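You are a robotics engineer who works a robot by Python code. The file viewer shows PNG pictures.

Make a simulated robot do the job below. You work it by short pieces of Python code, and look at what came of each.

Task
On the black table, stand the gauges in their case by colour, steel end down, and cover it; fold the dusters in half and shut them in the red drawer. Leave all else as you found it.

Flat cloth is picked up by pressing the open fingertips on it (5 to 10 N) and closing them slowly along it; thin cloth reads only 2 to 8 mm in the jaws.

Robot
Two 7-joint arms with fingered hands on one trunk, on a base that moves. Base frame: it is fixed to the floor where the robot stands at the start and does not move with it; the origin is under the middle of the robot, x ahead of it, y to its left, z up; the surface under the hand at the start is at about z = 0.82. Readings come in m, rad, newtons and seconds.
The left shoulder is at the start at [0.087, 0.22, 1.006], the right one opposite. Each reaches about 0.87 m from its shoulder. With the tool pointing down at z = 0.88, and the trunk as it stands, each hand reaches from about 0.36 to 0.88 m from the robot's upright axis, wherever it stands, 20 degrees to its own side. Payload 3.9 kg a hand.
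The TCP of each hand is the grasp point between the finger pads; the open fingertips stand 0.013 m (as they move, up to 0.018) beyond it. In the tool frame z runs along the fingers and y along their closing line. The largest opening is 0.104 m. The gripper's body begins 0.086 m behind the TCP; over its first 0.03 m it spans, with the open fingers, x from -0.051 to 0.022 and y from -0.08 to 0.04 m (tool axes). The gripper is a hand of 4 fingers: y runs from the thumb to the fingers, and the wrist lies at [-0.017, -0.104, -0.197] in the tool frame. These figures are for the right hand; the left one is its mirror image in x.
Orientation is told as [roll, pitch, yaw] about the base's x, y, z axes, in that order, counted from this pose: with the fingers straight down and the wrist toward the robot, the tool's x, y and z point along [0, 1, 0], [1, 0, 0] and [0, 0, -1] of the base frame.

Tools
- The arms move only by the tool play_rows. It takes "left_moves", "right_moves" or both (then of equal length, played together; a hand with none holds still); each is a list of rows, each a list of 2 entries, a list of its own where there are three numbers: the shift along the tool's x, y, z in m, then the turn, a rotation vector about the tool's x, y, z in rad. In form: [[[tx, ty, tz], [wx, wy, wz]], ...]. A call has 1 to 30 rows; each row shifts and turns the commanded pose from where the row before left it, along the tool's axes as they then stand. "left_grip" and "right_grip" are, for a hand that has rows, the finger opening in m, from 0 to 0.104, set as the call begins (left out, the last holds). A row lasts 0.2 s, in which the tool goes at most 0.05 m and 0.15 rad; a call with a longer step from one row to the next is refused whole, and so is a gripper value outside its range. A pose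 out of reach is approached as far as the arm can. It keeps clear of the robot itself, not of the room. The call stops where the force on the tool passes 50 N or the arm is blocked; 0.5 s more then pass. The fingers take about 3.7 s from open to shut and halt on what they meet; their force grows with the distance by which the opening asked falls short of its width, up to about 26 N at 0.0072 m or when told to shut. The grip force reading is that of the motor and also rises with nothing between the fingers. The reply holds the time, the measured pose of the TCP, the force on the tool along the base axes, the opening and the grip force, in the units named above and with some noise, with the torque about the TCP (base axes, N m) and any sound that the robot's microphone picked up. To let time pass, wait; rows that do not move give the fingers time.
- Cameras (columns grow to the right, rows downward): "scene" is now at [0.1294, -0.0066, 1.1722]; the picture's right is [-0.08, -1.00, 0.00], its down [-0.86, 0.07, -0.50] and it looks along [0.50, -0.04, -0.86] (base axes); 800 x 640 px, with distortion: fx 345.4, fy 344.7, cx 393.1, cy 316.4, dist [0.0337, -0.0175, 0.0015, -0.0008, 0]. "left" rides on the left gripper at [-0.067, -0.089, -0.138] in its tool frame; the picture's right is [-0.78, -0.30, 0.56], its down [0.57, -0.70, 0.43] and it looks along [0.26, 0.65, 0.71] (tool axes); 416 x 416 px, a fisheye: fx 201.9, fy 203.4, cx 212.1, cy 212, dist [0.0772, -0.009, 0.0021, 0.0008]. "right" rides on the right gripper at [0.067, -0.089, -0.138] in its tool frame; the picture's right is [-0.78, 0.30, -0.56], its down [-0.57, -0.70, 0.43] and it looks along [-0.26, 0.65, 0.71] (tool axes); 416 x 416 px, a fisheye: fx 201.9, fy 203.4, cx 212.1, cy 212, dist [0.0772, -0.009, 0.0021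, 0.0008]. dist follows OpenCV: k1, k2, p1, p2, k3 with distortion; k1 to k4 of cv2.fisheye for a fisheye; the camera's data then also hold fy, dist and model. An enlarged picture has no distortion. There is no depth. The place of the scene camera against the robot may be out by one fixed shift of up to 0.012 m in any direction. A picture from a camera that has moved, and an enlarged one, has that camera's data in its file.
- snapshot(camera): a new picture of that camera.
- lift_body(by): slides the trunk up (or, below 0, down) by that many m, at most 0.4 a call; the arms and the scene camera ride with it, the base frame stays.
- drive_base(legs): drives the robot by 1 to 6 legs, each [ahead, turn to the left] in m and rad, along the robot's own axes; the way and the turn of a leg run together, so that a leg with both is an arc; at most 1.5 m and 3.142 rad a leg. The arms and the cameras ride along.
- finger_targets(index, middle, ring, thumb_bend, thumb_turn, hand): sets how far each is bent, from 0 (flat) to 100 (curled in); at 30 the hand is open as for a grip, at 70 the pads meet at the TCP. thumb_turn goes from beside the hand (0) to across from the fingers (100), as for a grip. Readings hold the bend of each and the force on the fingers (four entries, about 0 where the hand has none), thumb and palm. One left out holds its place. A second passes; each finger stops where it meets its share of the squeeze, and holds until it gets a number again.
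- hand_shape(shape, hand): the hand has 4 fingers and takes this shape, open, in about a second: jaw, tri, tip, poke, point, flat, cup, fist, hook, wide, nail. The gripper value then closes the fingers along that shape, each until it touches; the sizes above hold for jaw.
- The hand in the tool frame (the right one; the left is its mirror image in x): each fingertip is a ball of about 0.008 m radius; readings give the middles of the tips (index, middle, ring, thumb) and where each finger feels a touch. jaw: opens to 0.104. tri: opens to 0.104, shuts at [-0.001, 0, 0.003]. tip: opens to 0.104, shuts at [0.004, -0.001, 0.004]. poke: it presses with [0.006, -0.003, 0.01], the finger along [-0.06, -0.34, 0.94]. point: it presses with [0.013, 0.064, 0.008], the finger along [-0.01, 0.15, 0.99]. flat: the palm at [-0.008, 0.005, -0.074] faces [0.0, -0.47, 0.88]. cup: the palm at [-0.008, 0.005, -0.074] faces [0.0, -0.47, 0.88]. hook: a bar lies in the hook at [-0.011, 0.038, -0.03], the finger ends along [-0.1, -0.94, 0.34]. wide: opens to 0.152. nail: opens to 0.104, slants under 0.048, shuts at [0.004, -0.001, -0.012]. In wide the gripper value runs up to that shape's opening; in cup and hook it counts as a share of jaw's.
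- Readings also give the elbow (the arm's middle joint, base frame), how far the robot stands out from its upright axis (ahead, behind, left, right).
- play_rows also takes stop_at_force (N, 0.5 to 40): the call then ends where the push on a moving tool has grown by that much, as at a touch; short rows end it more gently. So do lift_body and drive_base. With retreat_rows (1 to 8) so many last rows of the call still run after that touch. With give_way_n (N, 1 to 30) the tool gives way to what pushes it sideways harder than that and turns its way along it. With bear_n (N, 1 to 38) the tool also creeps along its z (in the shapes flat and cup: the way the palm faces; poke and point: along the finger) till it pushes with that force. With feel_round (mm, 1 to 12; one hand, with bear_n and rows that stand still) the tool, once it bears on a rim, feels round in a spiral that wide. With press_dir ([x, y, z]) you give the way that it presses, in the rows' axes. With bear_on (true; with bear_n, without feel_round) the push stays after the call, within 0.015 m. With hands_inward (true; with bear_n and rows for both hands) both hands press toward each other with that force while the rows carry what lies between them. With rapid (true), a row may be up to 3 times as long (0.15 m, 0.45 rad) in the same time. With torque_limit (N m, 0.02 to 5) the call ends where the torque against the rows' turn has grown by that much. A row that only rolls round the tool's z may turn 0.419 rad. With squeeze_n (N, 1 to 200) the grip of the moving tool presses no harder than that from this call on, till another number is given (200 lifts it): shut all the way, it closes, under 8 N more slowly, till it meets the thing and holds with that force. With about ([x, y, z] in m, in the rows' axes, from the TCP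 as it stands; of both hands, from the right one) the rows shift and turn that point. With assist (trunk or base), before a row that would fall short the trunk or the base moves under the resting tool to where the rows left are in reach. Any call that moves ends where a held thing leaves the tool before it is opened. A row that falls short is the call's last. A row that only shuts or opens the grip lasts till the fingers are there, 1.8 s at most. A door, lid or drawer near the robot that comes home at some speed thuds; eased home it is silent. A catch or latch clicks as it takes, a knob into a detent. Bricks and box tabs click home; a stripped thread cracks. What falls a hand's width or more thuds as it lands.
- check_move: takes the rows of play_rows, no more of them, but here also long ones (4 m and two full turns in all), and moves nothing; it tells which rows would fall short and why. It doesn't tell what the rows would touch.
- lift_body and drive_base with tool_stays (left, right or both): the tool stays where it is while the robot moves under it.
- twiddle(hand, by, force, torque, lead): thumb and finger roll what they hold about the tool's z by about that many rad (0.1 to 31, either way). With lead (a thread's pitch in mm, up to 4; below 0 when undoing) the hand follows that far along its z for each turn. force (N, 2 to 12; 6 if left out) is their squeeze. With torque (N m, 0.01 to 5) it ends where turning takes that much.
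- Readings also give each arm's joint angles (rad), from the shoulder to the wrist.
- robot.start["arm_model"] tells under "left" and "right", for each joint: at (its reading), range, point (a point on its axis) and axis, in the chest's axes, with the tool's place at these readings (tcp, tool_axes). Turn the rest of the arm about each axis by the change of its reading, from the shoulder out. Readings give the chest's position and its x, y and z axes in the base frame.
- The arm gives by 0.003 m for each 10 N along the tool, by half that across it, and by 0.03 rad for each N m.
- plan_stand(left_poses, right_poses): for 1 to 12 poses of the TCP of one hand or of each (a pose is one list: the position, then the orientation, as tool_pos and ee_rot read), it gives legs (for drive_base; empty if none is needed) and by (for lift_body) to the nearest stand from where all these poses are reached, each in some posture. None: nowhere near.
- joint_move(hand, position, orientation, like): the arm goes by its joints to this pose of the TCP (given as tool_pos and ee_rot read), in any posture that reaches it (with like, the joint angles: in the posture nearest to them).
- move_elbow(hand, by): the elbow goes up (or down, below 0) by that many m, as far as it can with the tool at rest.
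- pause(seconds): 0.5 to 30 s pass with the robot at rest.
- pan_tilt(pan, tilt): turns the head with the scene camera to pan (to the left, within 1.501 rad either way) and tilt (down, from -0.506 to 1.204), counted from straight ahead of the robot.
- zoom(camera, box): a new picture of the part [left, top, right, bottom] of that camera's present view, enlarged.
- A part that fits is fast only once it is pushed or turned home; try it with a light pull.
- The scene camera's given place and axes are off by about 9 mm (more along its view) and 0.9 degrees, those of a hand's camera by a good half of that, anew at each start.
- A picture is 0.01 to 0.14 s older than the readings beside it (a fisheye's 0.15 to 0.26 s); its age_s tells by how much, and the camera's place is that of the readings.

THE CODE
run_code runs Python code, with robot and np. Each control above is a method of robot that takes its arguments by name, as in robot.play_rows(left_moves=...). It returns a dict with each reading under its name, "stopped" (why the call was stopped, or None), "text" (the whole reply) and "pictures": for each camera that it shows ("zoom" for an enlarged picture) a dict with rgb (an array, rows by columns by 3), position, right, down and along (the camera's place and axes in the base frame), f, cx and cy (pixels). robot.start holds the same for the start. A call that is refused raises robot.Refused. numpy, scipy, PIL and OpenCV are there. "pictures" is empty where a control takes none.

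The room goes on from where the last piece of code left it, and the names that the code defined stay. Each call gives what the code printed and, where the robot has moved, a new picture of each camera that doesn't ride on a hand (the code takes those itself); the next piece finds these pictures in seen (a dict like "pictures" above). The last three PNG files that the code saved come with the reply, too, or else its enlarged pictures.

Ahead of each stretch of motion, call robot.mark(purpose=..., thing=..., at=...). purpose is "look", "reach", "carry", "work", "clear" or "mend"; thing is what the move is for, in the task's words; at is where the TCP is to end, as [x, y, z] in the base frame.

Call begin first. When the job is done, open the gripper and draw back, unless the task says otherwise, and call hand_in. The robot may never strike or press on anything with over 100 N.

Request:
begin()

```text
The code runs in /workdir/runs/start0.
clock: 0.0
left_tool_pos: [0.5834, 0.1289, 0.846]
left_ee_rot: [0.01, 0.004, 0.002]
left_wrist_force: [0.0, 0.0, 0.0]
left_moment: [0.0, 0.0, 0.0]
left_grip_width: 0.1037
left_gripper_force: 0.0
left_shape: jaw
left_bend: [30.0, 30.0, 30.0, 30.0, 98.0]
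left_finger forces: [0.1, 0.0, 0.0, 0.1, 0.0, 0.0]
left_fingertips: [[-0.0124, 0.0592, 0.0024], [0.012, 0.0599, 0.0044], [0.0355, 0.06, 0.0011], [0.0007, -0.0592, 0.0013]]
left_joint angles: [0.974, 1.038, -0.848, 2.126, 0.846, -1.513, 1.168]
left_elbow: [0.2869, 0.4238, 0.952]
right_tool_pos: [0.5518, -0.2344, 0.9107]
right_ee_rot: [0.0, 0.0, 0.009]
right_wrist_force: [0.0, 0.0, 0.0]
right_moment: [0.0, 0.0, 0.0]
right_grip_width: 0.1037
right_gripper_force: 0.0
right_shape: jaw
right_bend: [30.0, 30.0, 30.0, 30.0, 98.0]
right_finger forces: [0.1, 0.1, 0.0, 0.0, 0.0, 0.1]
right_fingertips: [[0.0127, 0.059, 0.0037], [-0.0111, 0.0603, 0.0037], [-0.0343, 0.0589, 0.0002], [-0.0009, -0.0595, 0.0011]]
right_joint angles: [0.792, 1.306, -0.33, 1.892, -1.937, 1.487, -2.524]
right_elbow: [0.221, -0.4781, 0.9839]
trunk travel left (down, up): [-0.45, 0.49]
robot x, y, heading: [0.0005, 0.0017, 0.0]
stands out: [0.66, 0.24, 0.49, 0.55]
chest position: [0.0002, -0.0003, 0.9976]
chest axes: [[1.0, 0.0, -0.0002], [0.0, 1.0, 0.0], [0.0002, 0.0, 1.0]]
head pan, tilt: [-0.079, 1.042]
at 0 s; pictures: scene
```

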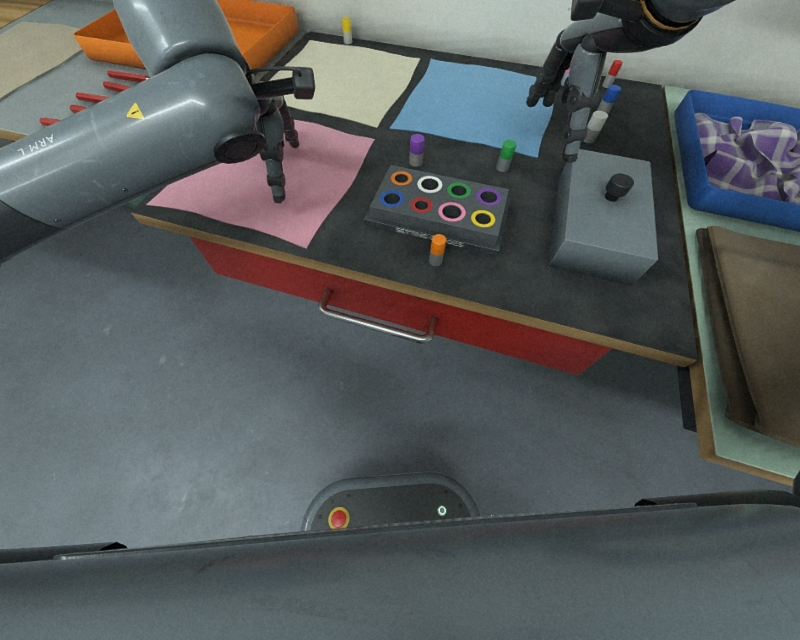

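```python
import json
print(robot.start.keys())
print({k:v for k,v in robot.start['pictures']['scene'].items() if k!='rgb'})
print(json.dumps(robot.start['arm_model'],default=lambda o:np.asarray(o).tolist()))
from PIL import Image
r=robot.zoom(camera='scene',box=[340,110,540,290])
print({k:v for k,v in r['pictures']['zoom'].items() if k!='rgb'}, r['pictures']['zoom']['rgb'].shape)
r=robot.zoom(camera='scene',box=[490,20,730,290])
r=robot.zoom(camera='scene',box=[120,0,440,260])
```

```text
dict_keys(['stopped', 'text', 'clock', 'left_tool_pos', 'left_ee_rot', 'left_wrist_force', 'left_moment', 'left_grip_width', 'left_gripper_force', 'left_shape', 'left_bend', 'left_finger forces', 'left_fingertips', 'left_joint angles', 'left_elbow', 'right_tool_pos', 'right_ee_rot', 'right_wrist_force', 'right_moment', 'right_grip_width', 'right_gripper_force', 'right_shape', 'right_bend', 'right_finger forces', 'right_fingertips', 'right_joint angles', 'right_elbow', 'trunk travel left (down, up)', 'robot x, y, heading', 'stands out', 'chest position', 'chest axes', 'head pan, tilt', 'pictures', 'arm_model'])
{'position': array([ 0.1294, -0.0066,  1.1722]), 'right': array([-0.0787, -0.9969,  0.    ]), 'down': array([-0.8612,  0.068 , -0.5037]), 'along': array([ 0.5021, -0.0396, -0.8639]), 'f': 345.4, 'cx': 393.1, 'cy': 316.4, 'fy': 344.7, 'dist': array([ 0.0337, -0.0175,  0.0015, -0.0008,  0.    ]), 'model': 'radial', 'age_s': 0.029}
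{"left": {"at": [0.97354, 1.03882, -0.84736, 2.12599, 0.84666, -1.51303, 1.1685], "range": [[-1.15192, 2.96706], [-0.40143, 2.56563], [-2.56563, 2.56563], [0.03491, 2.51327], [-2.86234, 2.86234], [-2.00713, 2.00713], [-3.00197, 3.00197]], "point": [[0.0698, 0.1536, 0.0001], [0.0868, 0.2204, 0.0087], [0.1398, 0.2869, -0.0085], [0.2871, 0.4239, -0.046], [0.353, 0.3335, -0.0301], [0.4792, 0.1441, 0.0457], [0.5121, 0.1446, 0.0017]], "axis": [[0.0001, -0.9554, -0.2955], [0.5623, -0.2443, 0.79], [-0.6113, -0.7663, 0.1981], [-0.0527, -0.2103, -0.9762], [-0.3489, 0.9199, -0.1793], [-0.7358, -0.3873, -0.5554], [-0.5995, -0.0087, 0.8003]], "slides": [false, false, false, false, false, false, false], "tcp": [0.5831, 0.1294, -0.1513], "tool_axes": [[-0.0015, 1.0, 0.0097], [1.0, 0.0016, -0.0028], [-0.0028, 0.0097, -1.0]]}, "right": {"at": [0.79186, 1.30498, -0.32917, 1.89264, -1.93801, 1.4865, -2.52427], "range": [[-1.15192, 2.96706], [-0.40143, 2.56563], [-2.56563, 2.56563], [0.03491, 2.51327], [-2.86234, 2.86234], [-2.00713, 2.00713], [-3.00197, 3.00197]], "point": [[0.0698, -0.1535, 0.0001], [0.0844, -0.2212, 0.0059], [0.1175, -0.3008, -0.0036], [0.2204, -0.4774, -0.0138], [0.3149, -0.4369, 0.0331], [0.447, -0.252, 0.1097], [0.4801, -0.2517, 0.0658]], "axis": [[-0.0001, -0.9553, 0.2956], [-0.7024, -0.2103, -0.6799], [0.3815, -0.9178, -0.1103], [-0.3414, -0.2508, 0.9058], [0.6942, 0.5824, 0.4229], [-0.4688, 0.8117, -0.3484], [0.6027, 0.0056, -0.7979]], "slides": [false, false, false, false, false, false, false], "tcp": [0.5515, -0.2342, -0.0867], "tool_axes": [[-0.0084, 1.0, 0.0007], [1.0, 0.0084, 0.0012], [0.0012, 0.0007, -1.0]]}}
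{'position': array([ 0.1294, -0.0066,  1.1722]), 'right': array([-0.0787, -0.9969,  0.    ]), 'down': array([-0.8612,  0.068 , -0.5037]), 'along': array([ 0.5021, -0.0396, -0.8639]), 'f': 1235.4, 'cx': 233.2, 'cy': 734.5, 'age_s': 0.029} (640, 800, 3)
at 0 s; pictures: 002_zoom.png, 003_zoom.png, 004_zoom.png
```

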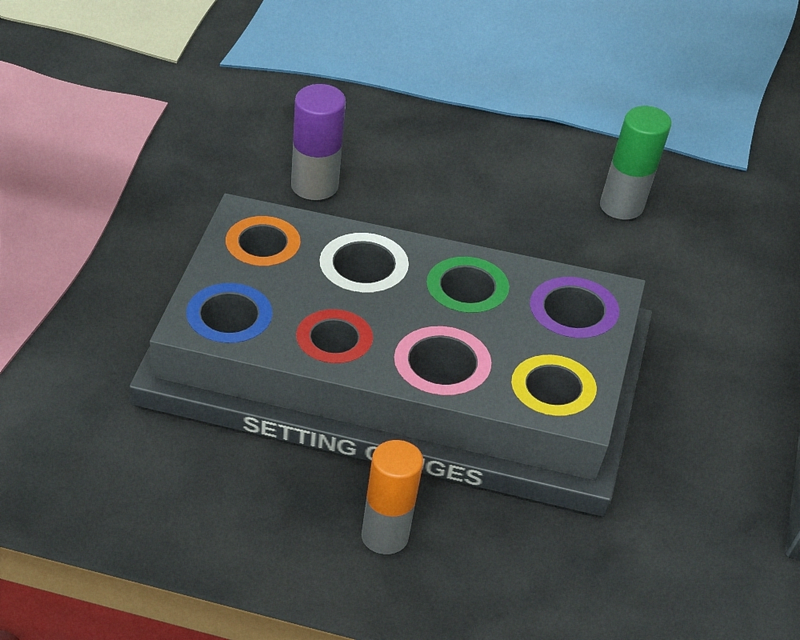

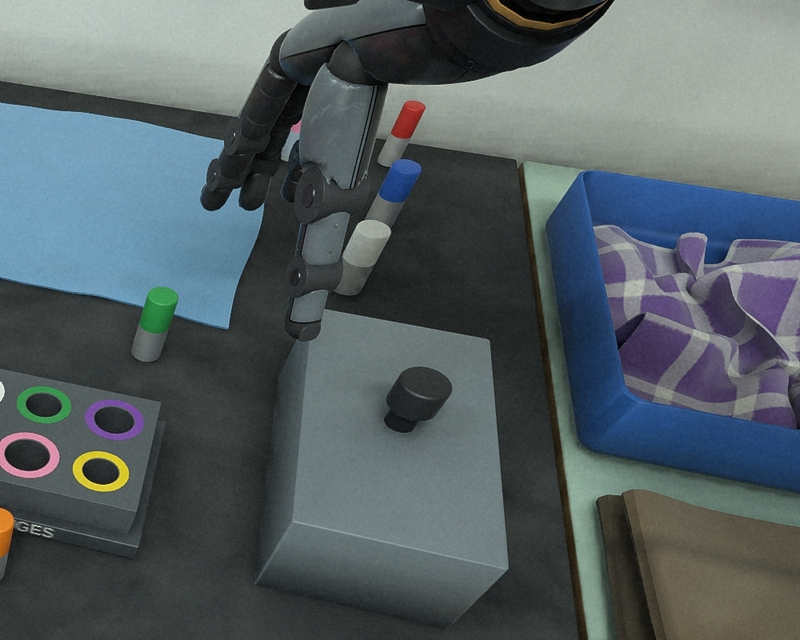

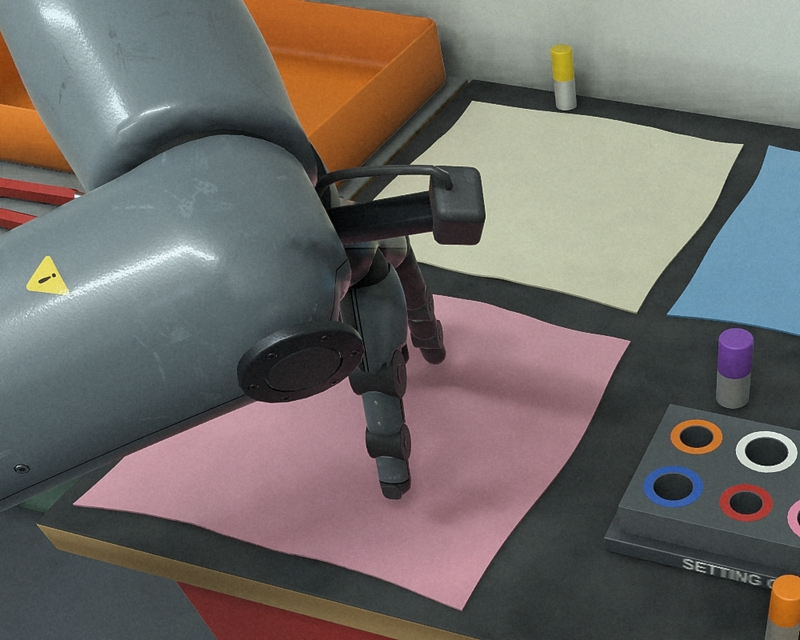

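```python
import cv2
S0=robot.start['pictures']['scene']
L0=robot.snapshot(camera='left')['pictures']['left']
R0=robot.snapshot(camera='right')['pictures']['right']
for n,p in (('L0',L0),('R0',R0)):
    print({k:v for k,v in p.items() if k!='rgb'})
    Image.fromarray(p['rgb']).resize((832,832),Image.LANCZOS).save(n+'.png')
Image.fromarray(S0['rgb']).resize((1600,1280),Image.LANCZOS).save('S0.png')
```

```text
{'position': array([0.4945, 0.0614, 0.9841]), 'right': array([-0.2969, -0.7706, -0.5639]), 'down': array([-0.7034,  0.5759, -0.4165]), 'along': array([ 0.6457,  0.273 , -0.7131]), 'f': 201.9, 'cx': 212.1, 'cy': 212.0, 'fy': 203.4, 'dist': array([ 0.0772, -0.009 ,  0.0021,  0.0008]), 'model': 'fisheye', 'age_s': 0.178}
{'position': array([ 0.4624, -0.1685,  1.0484]), 'right': array([ 0.3024, -0.7739,  0.5565]), 'down': array([-0.6962, -0.5781, -0.4257]), 'along': array([ 0.6511, -0.2587, -0.7136]), 'f': 201.9, 'cx': 212.1, 'cy': 212.0, 'fy': 203.4, 'dist': array([ 0.0772, -0.009 ,  0.0021,  0.0008]), 'model': 'fisheye', 'age_s': 0.208}
at 0 s; pictures: L0.png, R0.png, S0.png
```

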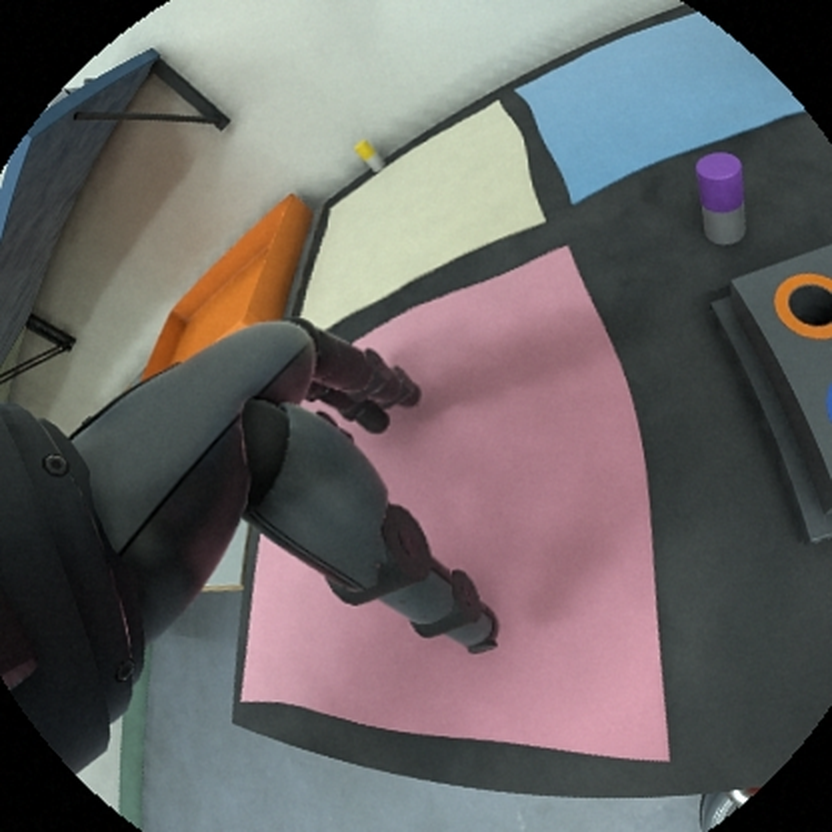

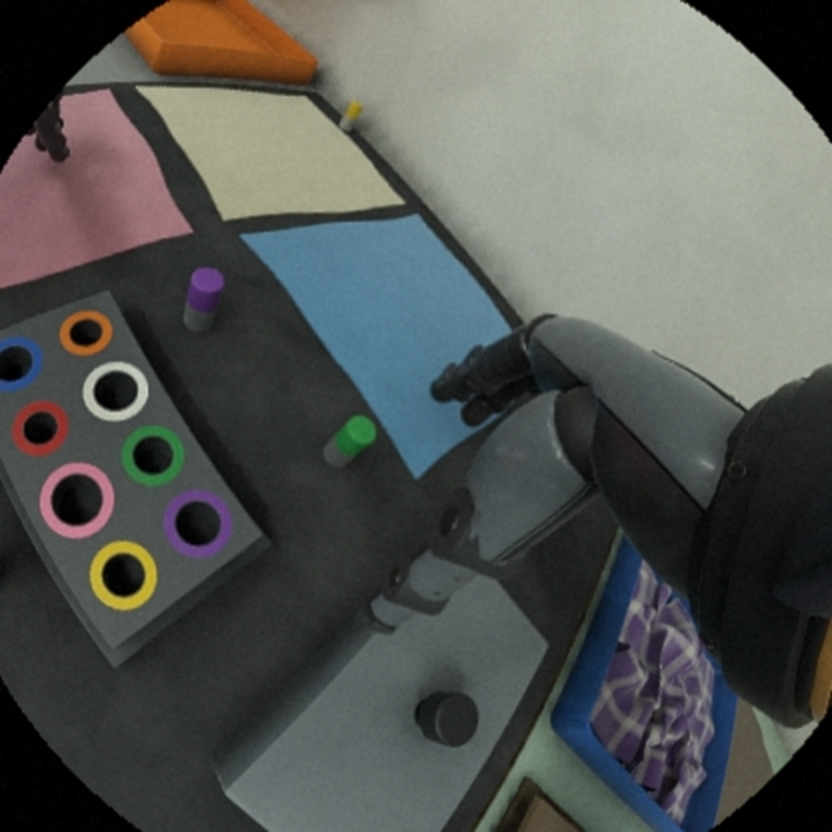

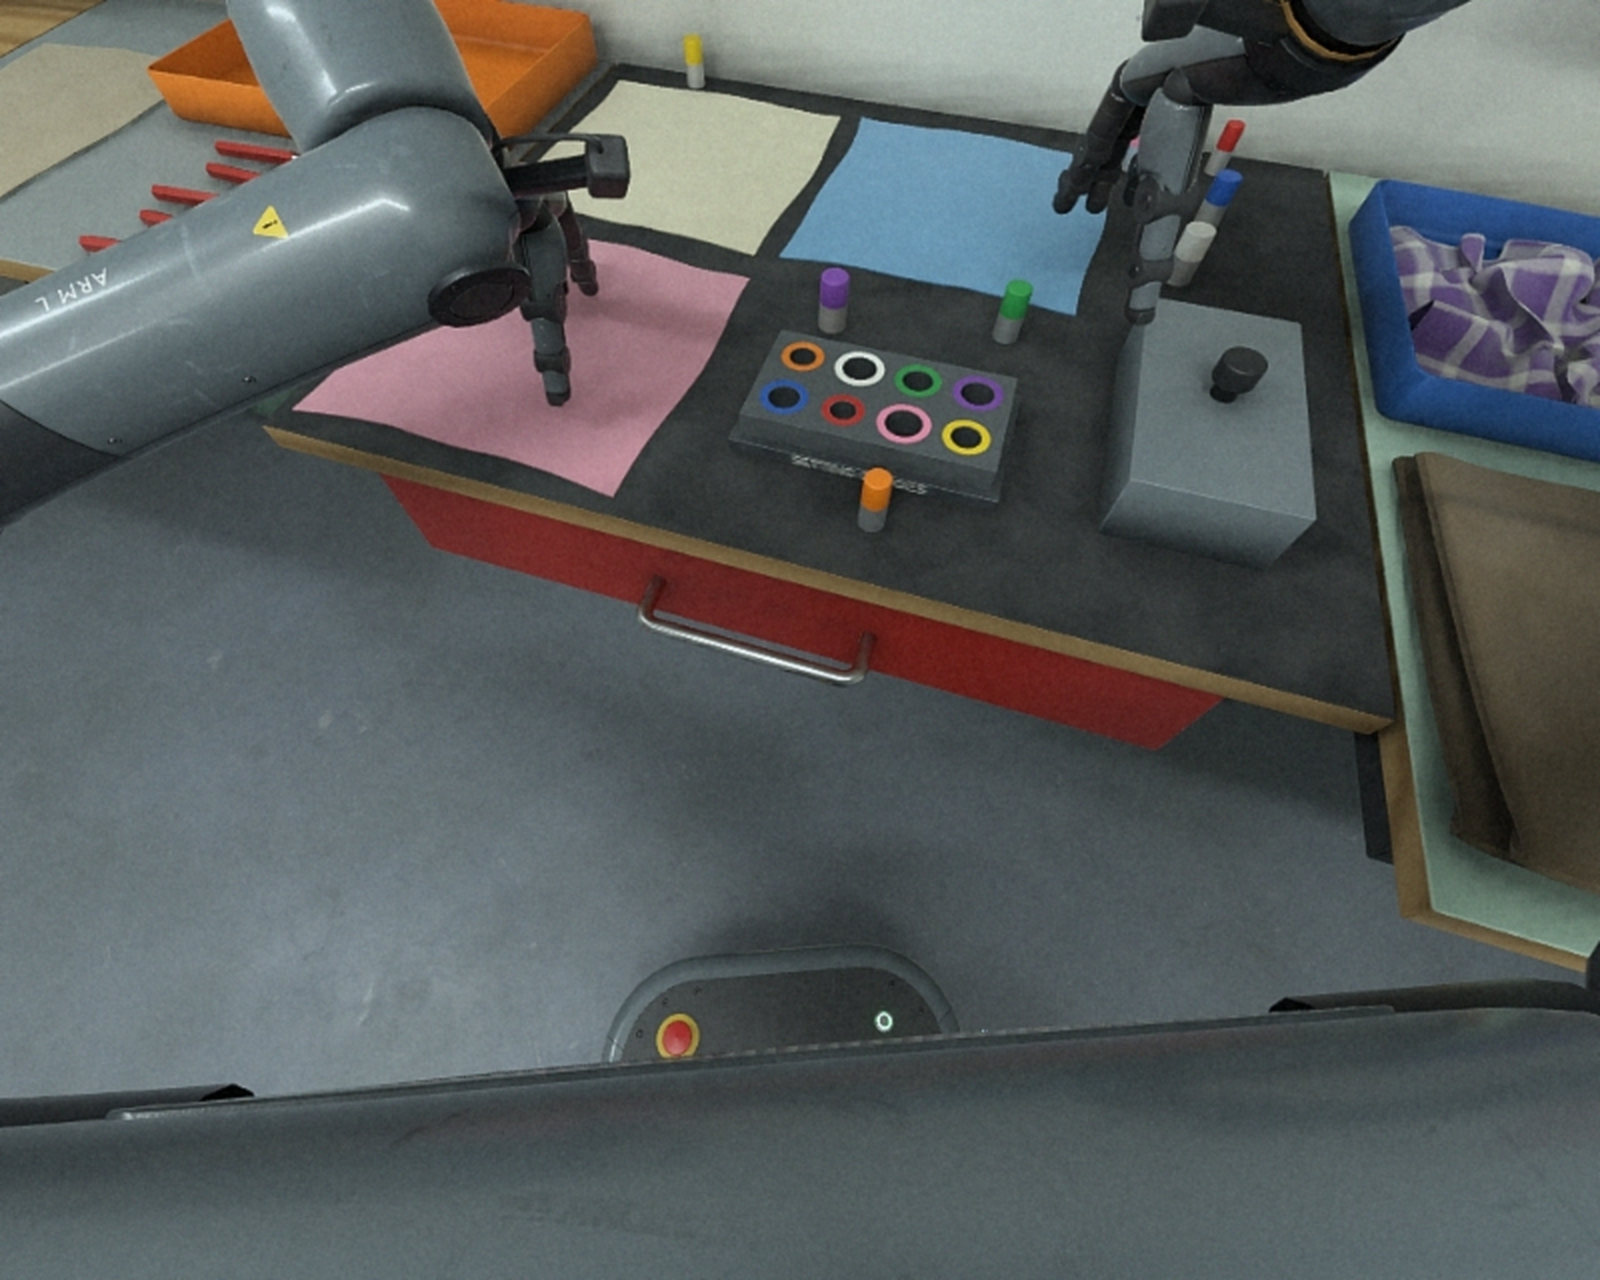

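```python
from scipy.spatial.transform import Rotation as Rot
from scipy.optimize import least_squares
np.set_printoptions(precision=4,suppress=True,linewidth=160)
def Kmat(p): return np.array([[p['f'],0,p['cx']],[0,p.get('fy',p['f']),p['cy']],[0,0,1.]])
def Rcam(p):
    M=np.array([p['right'],p['down'],p['along']]).T
    u,s,vt=np.linalg.svd(M); return u@vt
def ray(p,u,v):
    pt=np.array([[[u,v]]],float); m=p.get('model')
    if m=='fisheye': x=cv2.fisheye.undistortPoints(pt,Kmat(p),np.array(p['dist'],float))[0,0]
    elif m=='radial': x=cv2.undistortPoints(pt,Kmat(p),np.array(p['dist'],float))[0,0]
    else: x=np.array([(u-p['cx'])/p['f'],(v-p['cy'])/p.get('fy',p['f'])])
    d=Rcam(p)@np.array([x[0],x[1],1.]); return np.array(p['position'],float),d/np.linalg.norm(d)
def proj(p,P):
    P=np.atleast_2d(np.array(P,float)); X=(P-p['position'])@Rcam(p); m=p.get('model')
    if m=='fisheye':
        r=np.hypot(X[:,0],X[:,1])+1e-12; th=np.arctan2(r,X[:,2]); k=p['dist']
        td=th*(1+k[0]*th**2+k[1]*th**4+k[2]*th**6+k[3]*th**8); x=X[:,0]/r*td; y=X[:,1]/r*td
    else:
        x=X[:,0]/X[:,2]; y=X[:,1]/X[:,2]
        if m=='radial':
            k1,k2,p1,p2,k3=p['dist']; r2=x*x+y*y; a=1+k1*r2+k2*r2**2+k3*r2**3
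            x,y=x*a+2*p1*x*y+p2*(r2+2*x*x), y*a+p1*(r2+2*y*y)+2*p2*x*y
    return np.c_[p['f']*x+p['cx'],p.get('fy',p['f'])*y+p['cy']]
def onz(p,u,v,z):
    o,d=ray(p,u,v); return o+d*(z-o[2])/d[2]
def tri(obs):
    A=np.zeros((3,3));b=np.zeros(3);rs=[]
    for p,u,v in obs:
        o,d=ray(p,u,v); M=np.eye(3)-np.outer(d,d); A+=M;b+=M@o; rs.append((o,d,M))
    X=np.linalg.solve(A,b); return X,[round(float(np.linalg.norm(M@(X-o))),4) for o,d,M in rs]
def h(u,v): return ((u+.5)/2-.5,(v+.5)/2-.5)
pts={'pinkFR':[(S0,*h(749,280)),(L0,*h(568,246)),(R0,*h(193,232))],
'creamNR':[(S0,*h(755,254)),(L0,*h(546,221)),(R0,*h(224,219))],
'blueNL':[(S0,*h(780,256)),(L0,*h(573,204)),(R0,*h(240,235))],
'blueNR':[(S0,*h(1076,314)),(R0,*h(416,478))],
'creamFR':[(S0,*h(840,117)),(L0,*h(499,100)),(R0,*h(406,204))],
'blueFL':[(S0,*h(861,118)),(L0,*h(516,90)),(R0,*h(418,214))],
'pinkNR':[(S0,*h(613,495)),(L0,*h(669,761))],
'pinkNL':[(S0,*h(293,409)),(L0,*h(241,701))],
'holeOr':[(S0,*h(802,356)),(L0,*h(812,305)),(R0,*h(86,332))],
'holeYe':[(S0,*h(966,437)),(R0,*h(123,575))],
'holePu':[(S0,*h(978,393)),(R0,*h(198,523))],
'purTop':[(S0,*h(835,276)),(L0,*h(719,166)),(R0,*h(207,279))],
'grTop':[(S0,*h(1019,288)),(R0,*h(360,430))],
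'yeTop':[(S0,*h(693,38)),(L0,*h(362,146)),(R0,*h(356,105))],
'knob':[(S0,*h(1245,362)),(R0,*h(453,719))],
}
for k,v in pts.items(): print(k,*tri(v), onz(*v[0],0.82))
```

```text
pinkFR [ 0.6915 -0.0119  0.8144] [0.0073, 0.005, 0.003] [ 0.6778 -0.0184  0.82  ]
creamNR [ 0.724  -0.0177  0.8165] [0.0084, 0.0059, 0.0032] [ 0.7139 -0.0255  0.82  ]
blueNL [ 0.7211 -0.0393  0.8157] [0.0085, 0.0059, 0.0036] [ 0.7094 -0.0467  0.82  ]
blueNR [ 0.623  -0.2722  0.8148] [0.0097, 0.0097] [ 0.6115 -0.2769  0.82  ]
creamFR [ 0.9581 -0.1161  0.8181] [0.0123, 0.0099, 0.005] [ 0.9444 -0.1262  0.82  ]
blueFL [ 0.9528 -0.1372  0.8189] [0.0126, 0.0089, 0.0053] [ 0.9407 -0.1475  0.82  ]
pinkNR [0.4529 0.0876 0.8169] [0.0025, 0.0025] [0.4498 0.0841 0.82  ]
pinkNL [0.5428 0.3108 0.8253] [0.0006, 0.0006] [0.5482 0.3149 0.82  ]
holeOr [ 0.5532 -0.0471  0.8431] [0.0045, 0.0015, 0.0036] [ 0.5794 -0.054   0.82  ]
holeYe [ 0.4674 -0.1468  0.8411] [0.0068, 0.0068] [ 0.4843 -0.1615  0.82  ]
holePu [ 0.5067 -0.1627  0.8432] [0.0071, 0.0071] [ 0.5279 -0.1795  0.82  ]
purTop [ 0.6253 -0.0763  0.8565] [0.0065, 0.0036, 0.004] [ 0.6776 -0.0906  0.82  ]
grTop [ 0.5933 -0.207   0.8623] [0.0077, 0.0077] [ 0.6487 -0.24    0.82  ]
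yeTop [1.0247 0.0316 0.8606] [0.0129, 0.012, 0.0033] [1.1419 0.022  0.82  ]
knob [ 0.4763 -0.3163  0.8742] [0.0085, 0.0085] [ 0.5443 -0.3867  0.82  ]
at 0 s; pictures: none, as the robot has not moved
```

```python
def Z(cam,box,name=None):
    p=robot.zoom(camera=cam,box=[int(b) for b in box])['pictures']['zoom']
    if name: Image.fromarray(p['rgb']).save(name+'.png')
    return p
zS1=Z('scene',[360,130,520,270],'zS1')
zR1=Z('right',[0,120,200,340],'zR1')
zL1=Z('left',[300,50,416,290],'zL1')
for p in (zS1,zR1,zL1): print({k:v for k,v in p.items() if k!='rgb'},p['rgb'].shape)
```

```text
{'position': array([ 0.1294, -0.0066,  1.1722]), 'right': array([-0.0787, -0.9969,  0.    ]), 'down': array([-0.8612,  0.068 , -0.5037]), 'along': array([ 0.5021, -0.0396, -0.8639]), 'f': 1587.3, 'cx': 185.3, 'cy': 853.1, 'age_s': 0.029} (640, 800, 3)
{'position': array([ 0.4624, -0.1685,  1.0484]), 'right': array([ 0.3024, -0.7739,  0.5565]), 'down': array([-0.6962, -0.5781, -0.4257]), 'along': array([ 0.6511, -0.2587, -0.7136]), 'f': 146.0, 'cx': 312.9, 'cy': 102.7, 'age_s': 0.208} (416, 416, 3)
{'position': array([0.4945, 0.0614, 0.9841]), 'right': array([-0.2969, -0.7706, -0.5639]), 'down': array([-0.7034,  0.5759, -0.4165]), 'along': array([ 0.6457,  0.273 , -0.7131]), 'f': 153.7, 'cx': 86.2, 'cy': 329.4, 'age_s': 0.178} (416, 416, 3)
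at 0 s; pictures: zS1.png, zR1.png, zL1.png
```

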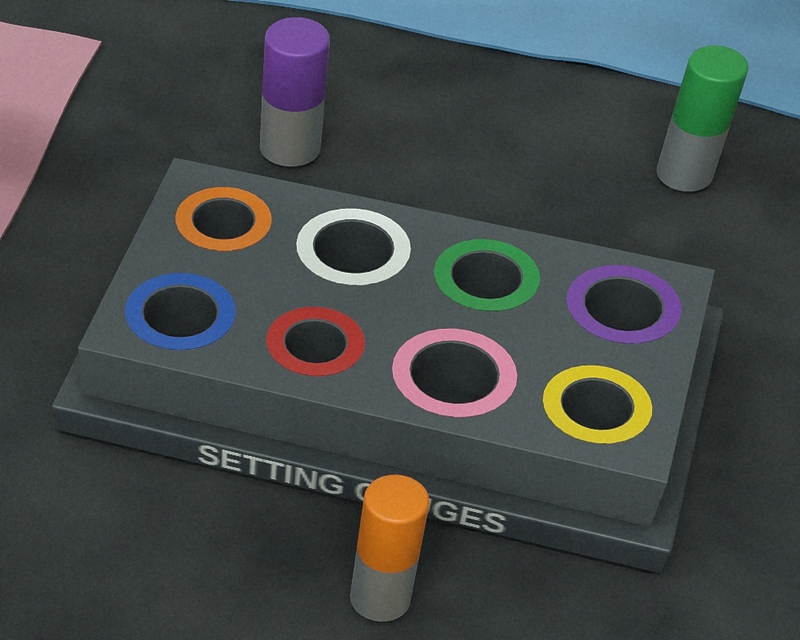

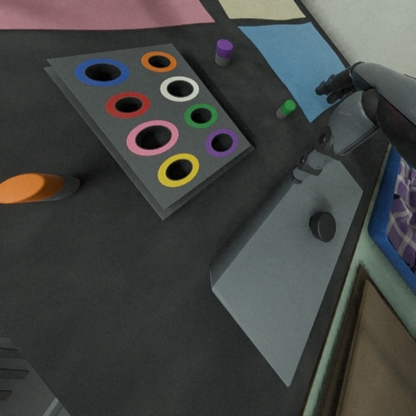

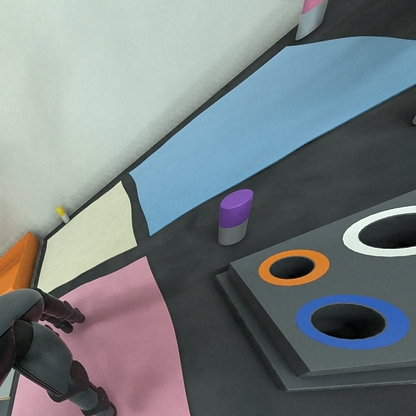

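```python
from scipy import ndimage as ndi
def look(cam,pic,P,rad,name=None):
    P=np.array(P,float); o=pic['position']; d=(P-o)/np.linalg.norm(P-o)
    a=np.cross(d,[0,0.01,1]);a/=np.linalg.norm(a);b=np.cross(d,a)
    uv=proj(pic,[P+rad*(a*np.cos(t)+b*np.sin(t)) for t in np.arange(8)*np.pi/4])
    H,W=pic['rgb'].shape[:2]
    lo=np.maximum(uv.min(0),0);hi=np.minimum(uv.max(0),[W,H])
    return Z(cam,[np.floor(lo[0]),np.floor(lo[1]),np.ceil(hi[0]),np.ceil(hi[1])],name)
def sheet(ims,name,cols=3,size=None):
    ims=[i['rgb'] if isinstance(i,dict) else i for i in ims]
    if size: ims=[cv2.resize(i,(size,int(size*i.shape[0]/i.shape[1])),interpolation=cv2.INTER_CUBIC) for i in ims]
    H=max(i.shape[0] for i in ims);W=max(i.shape[1] for i in ims); rows=-(-len(ims)//cols)
    out=np.zeros((rows*H,cols*W,3),np.uint8)
    for k,i in enumerate(ims): out[k//cols*H:k//cols*H+i.shape[0],k%cols*W:k%cols*W+i.shape[1]]=i
    Image.fromarray(out).save(name+'.png')
zR=[look('right',R0,P,r) for P,r in (([0.535,-0.075,0.843],0.05),([0.495,-0.14,0.843],0.05),([0.625,-0.076,0.84],0.04),([0.593,-0.207,0.84],0.04),([0.60,-0.225,0.91],0.03),([0.49,-0.235,0.91],0.03))]
zL=[look('left',L0,P,r) for P,r in (([0.54,-0.04,0.843],0.04),([0.625,-0.076,0.84],0.04),([0.70,-0.02,0.82],0.04),([0.643,0.14,0.845],0.03),([0.524,0.129,0.845],0.03),([0.95,-0.125,0.82],0.05))]
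sheet(zR,'a');sheet(zL,'b')
```

```text
at 0 s; pictures: a.png, b.png
```

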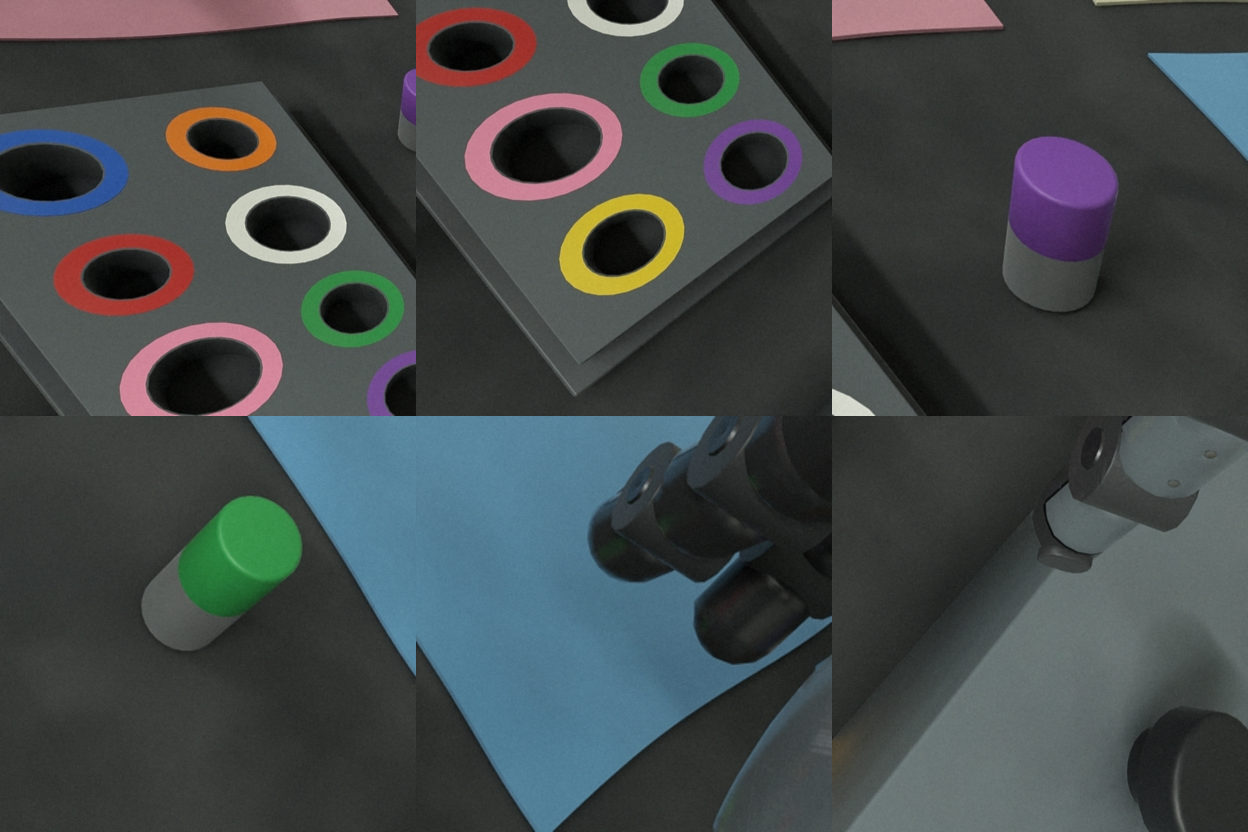

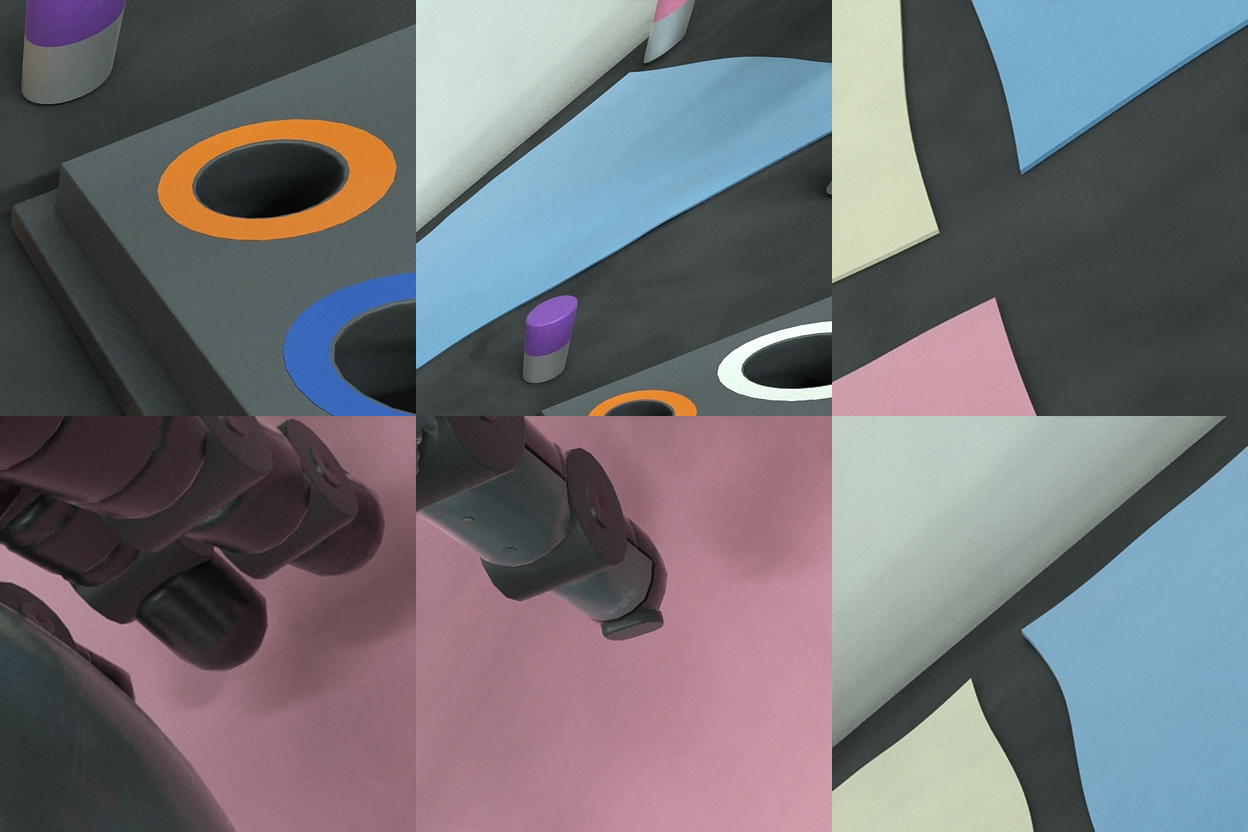

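```python
def ortho(p,c,half,z,res=0.0001,yaw=0.0):
    hx,hy=(half,half) if np.isscalar(half) else half
    nx,ny=int(2*hx/res),int(2*hy/res)
    jj,ii=np.meshgrid(np.arange(ny),np.arange(nx))
    a=hx-(ii+.5)*res;b=hy-(jj+.5)*res
    X=c[0]+a*np.cos(yaw)-b*np.sin(yaw);Y=c[1]+a*np.sin(yaw)+b*np.cos(yaw)
    uv=proj(p,np.c_[X.ravel(),Y.ravel(),np.full(X.size,z)]).astype(np.float32)
    im=cv2.remap(p['rgb'],uv[:,0].reshape(X.shape),uv[:,1].reshape(X.shape),cv2.INTER_LINEAR)
    return im,X,Y
def samp(p,uv):
    uv=np.asarray(uv,np.float32).reshape(1,-1,2)
    im=p.get('_f')
    if im is None: im=p['_f']=cv2.GaussianBlur(p['rgb'].astype(np.float32),(0,0),0.8)
    out=np.stack([ndi.map_coordinates(im[...,k],[uv[0,:,1],uv[0,:,0]],order=1,cval=np.nan) for k in range(3)],-1)
    return out
def circ_edges(p,c,r,z,win,angs=None):
    angs=np.arange(0,2*np.pi,np.pi/30) if angs is None else angs
    rr=np.linspace(r-win,r+win,61);out=[]
    for t in angs:
        P=np.c_[c[0]+rr*np.cos(t),c[1]+rr*np.sin(t),np.full(61,z)]
        s=samp(p,proj(p,P))
        if np.isnan(s).any(): continue
        g=np.linalg.norm(ndi.gaussian_filter1d(s,1.5,axis=0,order=1),axis=1)
        k=int(np.argmax(g))
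        if k in(0,60): continue
        w=g[max(k-3,0):k+4]**2; rk=(w*rr[max(k-3,0):k+4]).sum()/w.sum()
        out.append([c[0]+rk*np.cos(t),c[1]+rk*np.sin(t)])
    return np.array(out)
def fitcirc(E,c,r,fixr=False):
    f=lambda x:np.hypot(E[:,0]-x[0],E[:,1]-x[1])-(r if fixr else x[2])
    s=least_squares(f,[c[0],c[1],r],loss='cauchy',f_scale=0.0002)
    return s.x[:2],s.x[2],float(np.median(abs(f(s.x))))
def ring(p,c,z,r=0.0135,wins=(0.0025,0.0015,0.001),fixr=False):
    for w in wins:
        E=circ_edges(p,c,r,z,w); c,r,e=fitcirc(E,c,r,fixr)
    return np.array([c[0],c[1],z]),r,e,len(E)
zc=0.843
seedS=dict(orange=(223,218),white=(353,246),green=(487,274),purple=(624,304),blue=(180,311),red=(315,341),pink=(454,372),yellow=(597,404))
ringS={}
for k,uv in seedS.items():
    c=onz(zS1,*uv,zc); ringS[k]=ring(zS1,c,zc); ri=ring(zS1,ringS[k][0],zc,ringS[k][1]-0.0045,wins=(0.0012,0.001))
    print(k,ringS[k],ri[1])
seedR=dict(orange=(0,221,139),white=(0,286,224),green=(1,690-416,80),purple=(1,753-416,162),blue=(0,45,172),red=(0,124,274),pink=(1,544-416,146),yellow=(1,622-416,244))
ringR={}
for k,(i,u,v) in seedR.items():
    c=onz(zR[i],u,v,zc); ringR[k]=ring(zR[i],c,zc,ringS[k][1]); print(k,ringR[k])
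ringL={}
for k,(p,u,v) in dict(orange=(zL[0],272,179),blue=(zL1,349,321)).items():
    c=onz(p,u,v,zc); ringL[k]=ring(p,c,zc,ringS[k][1]); print(k,ringL[k])
zS=[look('scene',S0,P,r) for P,r in (([0.70,-0.03,0.82],0.06),([0.94,-0.135,0.82],0.09),([0.61,-0.26,0.82],0.06),([0.45,0.084,0.82],0.05))]
sheet(zS,'a',2)
zR2=[look('right',R0,P,r) for P,r in (([0.71,-0.02,0.817],0.04),([0.95,-0.125,0.817],0.06),([0.62,-0.27,0.817],0.03),([1.02,0.03,0.84],0.07),([0.643,0.14,0.845],0.04),([0.476,-0.316,0.874],0.04))]
sheet(zR2,'b')
```

```text
orange (array([ 0.5493, -0.0516,  0.843 ]), np.float64(0.015075412647531894), 4.732866273522967e-05, 60) 0.009862332505144972
white (array([ 0.5334, -0.0905,  0.843 ]), np.float64(0.012454776058804184), 3.577307395220136e-05, 60) 0.00848841934437139
green (array([ 0.5153, -0.1316,  0.843 ]), np.float64(0.013189379568313349), 0.00025842381600662233, 60) 0.0089934951234807
purple (array([ 0.5009, -0.1679,  0.843 ]), np.float64(0.011419813595584931), 6.777224356265855e-05, 60) 0.00731626296202432
blue (array([ 0.5083, -0.0348,  0.843 ]), np.float64(0.010938158093999414), 5.416299807855726e-05, 60) 0.007438104039290524
red (array([ 0.4928, -0.0738,  0.843 ]), np.float64(0.014547203012404425), 3.68819031852383e-05, 60) 0.008934829939097196
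pink (array([ 0.4768, -0.1127,  0.843 ]), np.float64(0.0129572340944687), 4.053786209801211e-05, 60) 0.008456124139632997
yellow (array([ 0.4608, -0.1515,  0.843 ]), np.float64(0.015596119245739335), 3.836699648120112e-05, 60) 0.010410802027136536
orange (array([ 0.5549, -0.0433,  0.843 ]), np.float64(0.014611985671278206), 4.6592537043071286e-05, 60)
white (array([ 0.5402, -0.0812,  0.843 ]), np.float64(0.012019146534590328), 4.7963586742891945e-05, 60)
green (array([ 0.5223, -0.1182,  0.843 ]), np.float64(0.012607482149369329), 0.0005435651210107494, 60)
purple (array([ 0.5104, -0.157 ,  0.843 ]), np.float64(0.01111760588429917), 3.5235651600362856e-05, 60)
blue (array([ 0.515 , -0.0281,  0.843 ]), np.float64(0.010589980723919729), 3.563688076854525e-05, 47)
red (array([ 0.5003, -0.0658,  0.843 ]), np.float64(0.014098593276733037), 4.954164051257717e-05, 60)
pink (array([ 0.4856, -0.1036,  0.843 ]), np.float64(0.012499213622726739), 5.3368832235745414e-05, 60)
yellow (array([ 0.4708, -0.1416,  0.843 ]), np.float64(0.015085602763043621), 3.054199615266581e-05, 60)
orange (array([ 0.553, -0.046,  0.843]), np.float64(0.015455586882475432), 6.179624080634907e-05, 60)
blue (array([ 0.5108, -0.0297,  0.843 ]), np.float64(0.011185489445521765), 5.909744067702279e-05, 60)
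at 0 s; pictures: a.png, b.png
```

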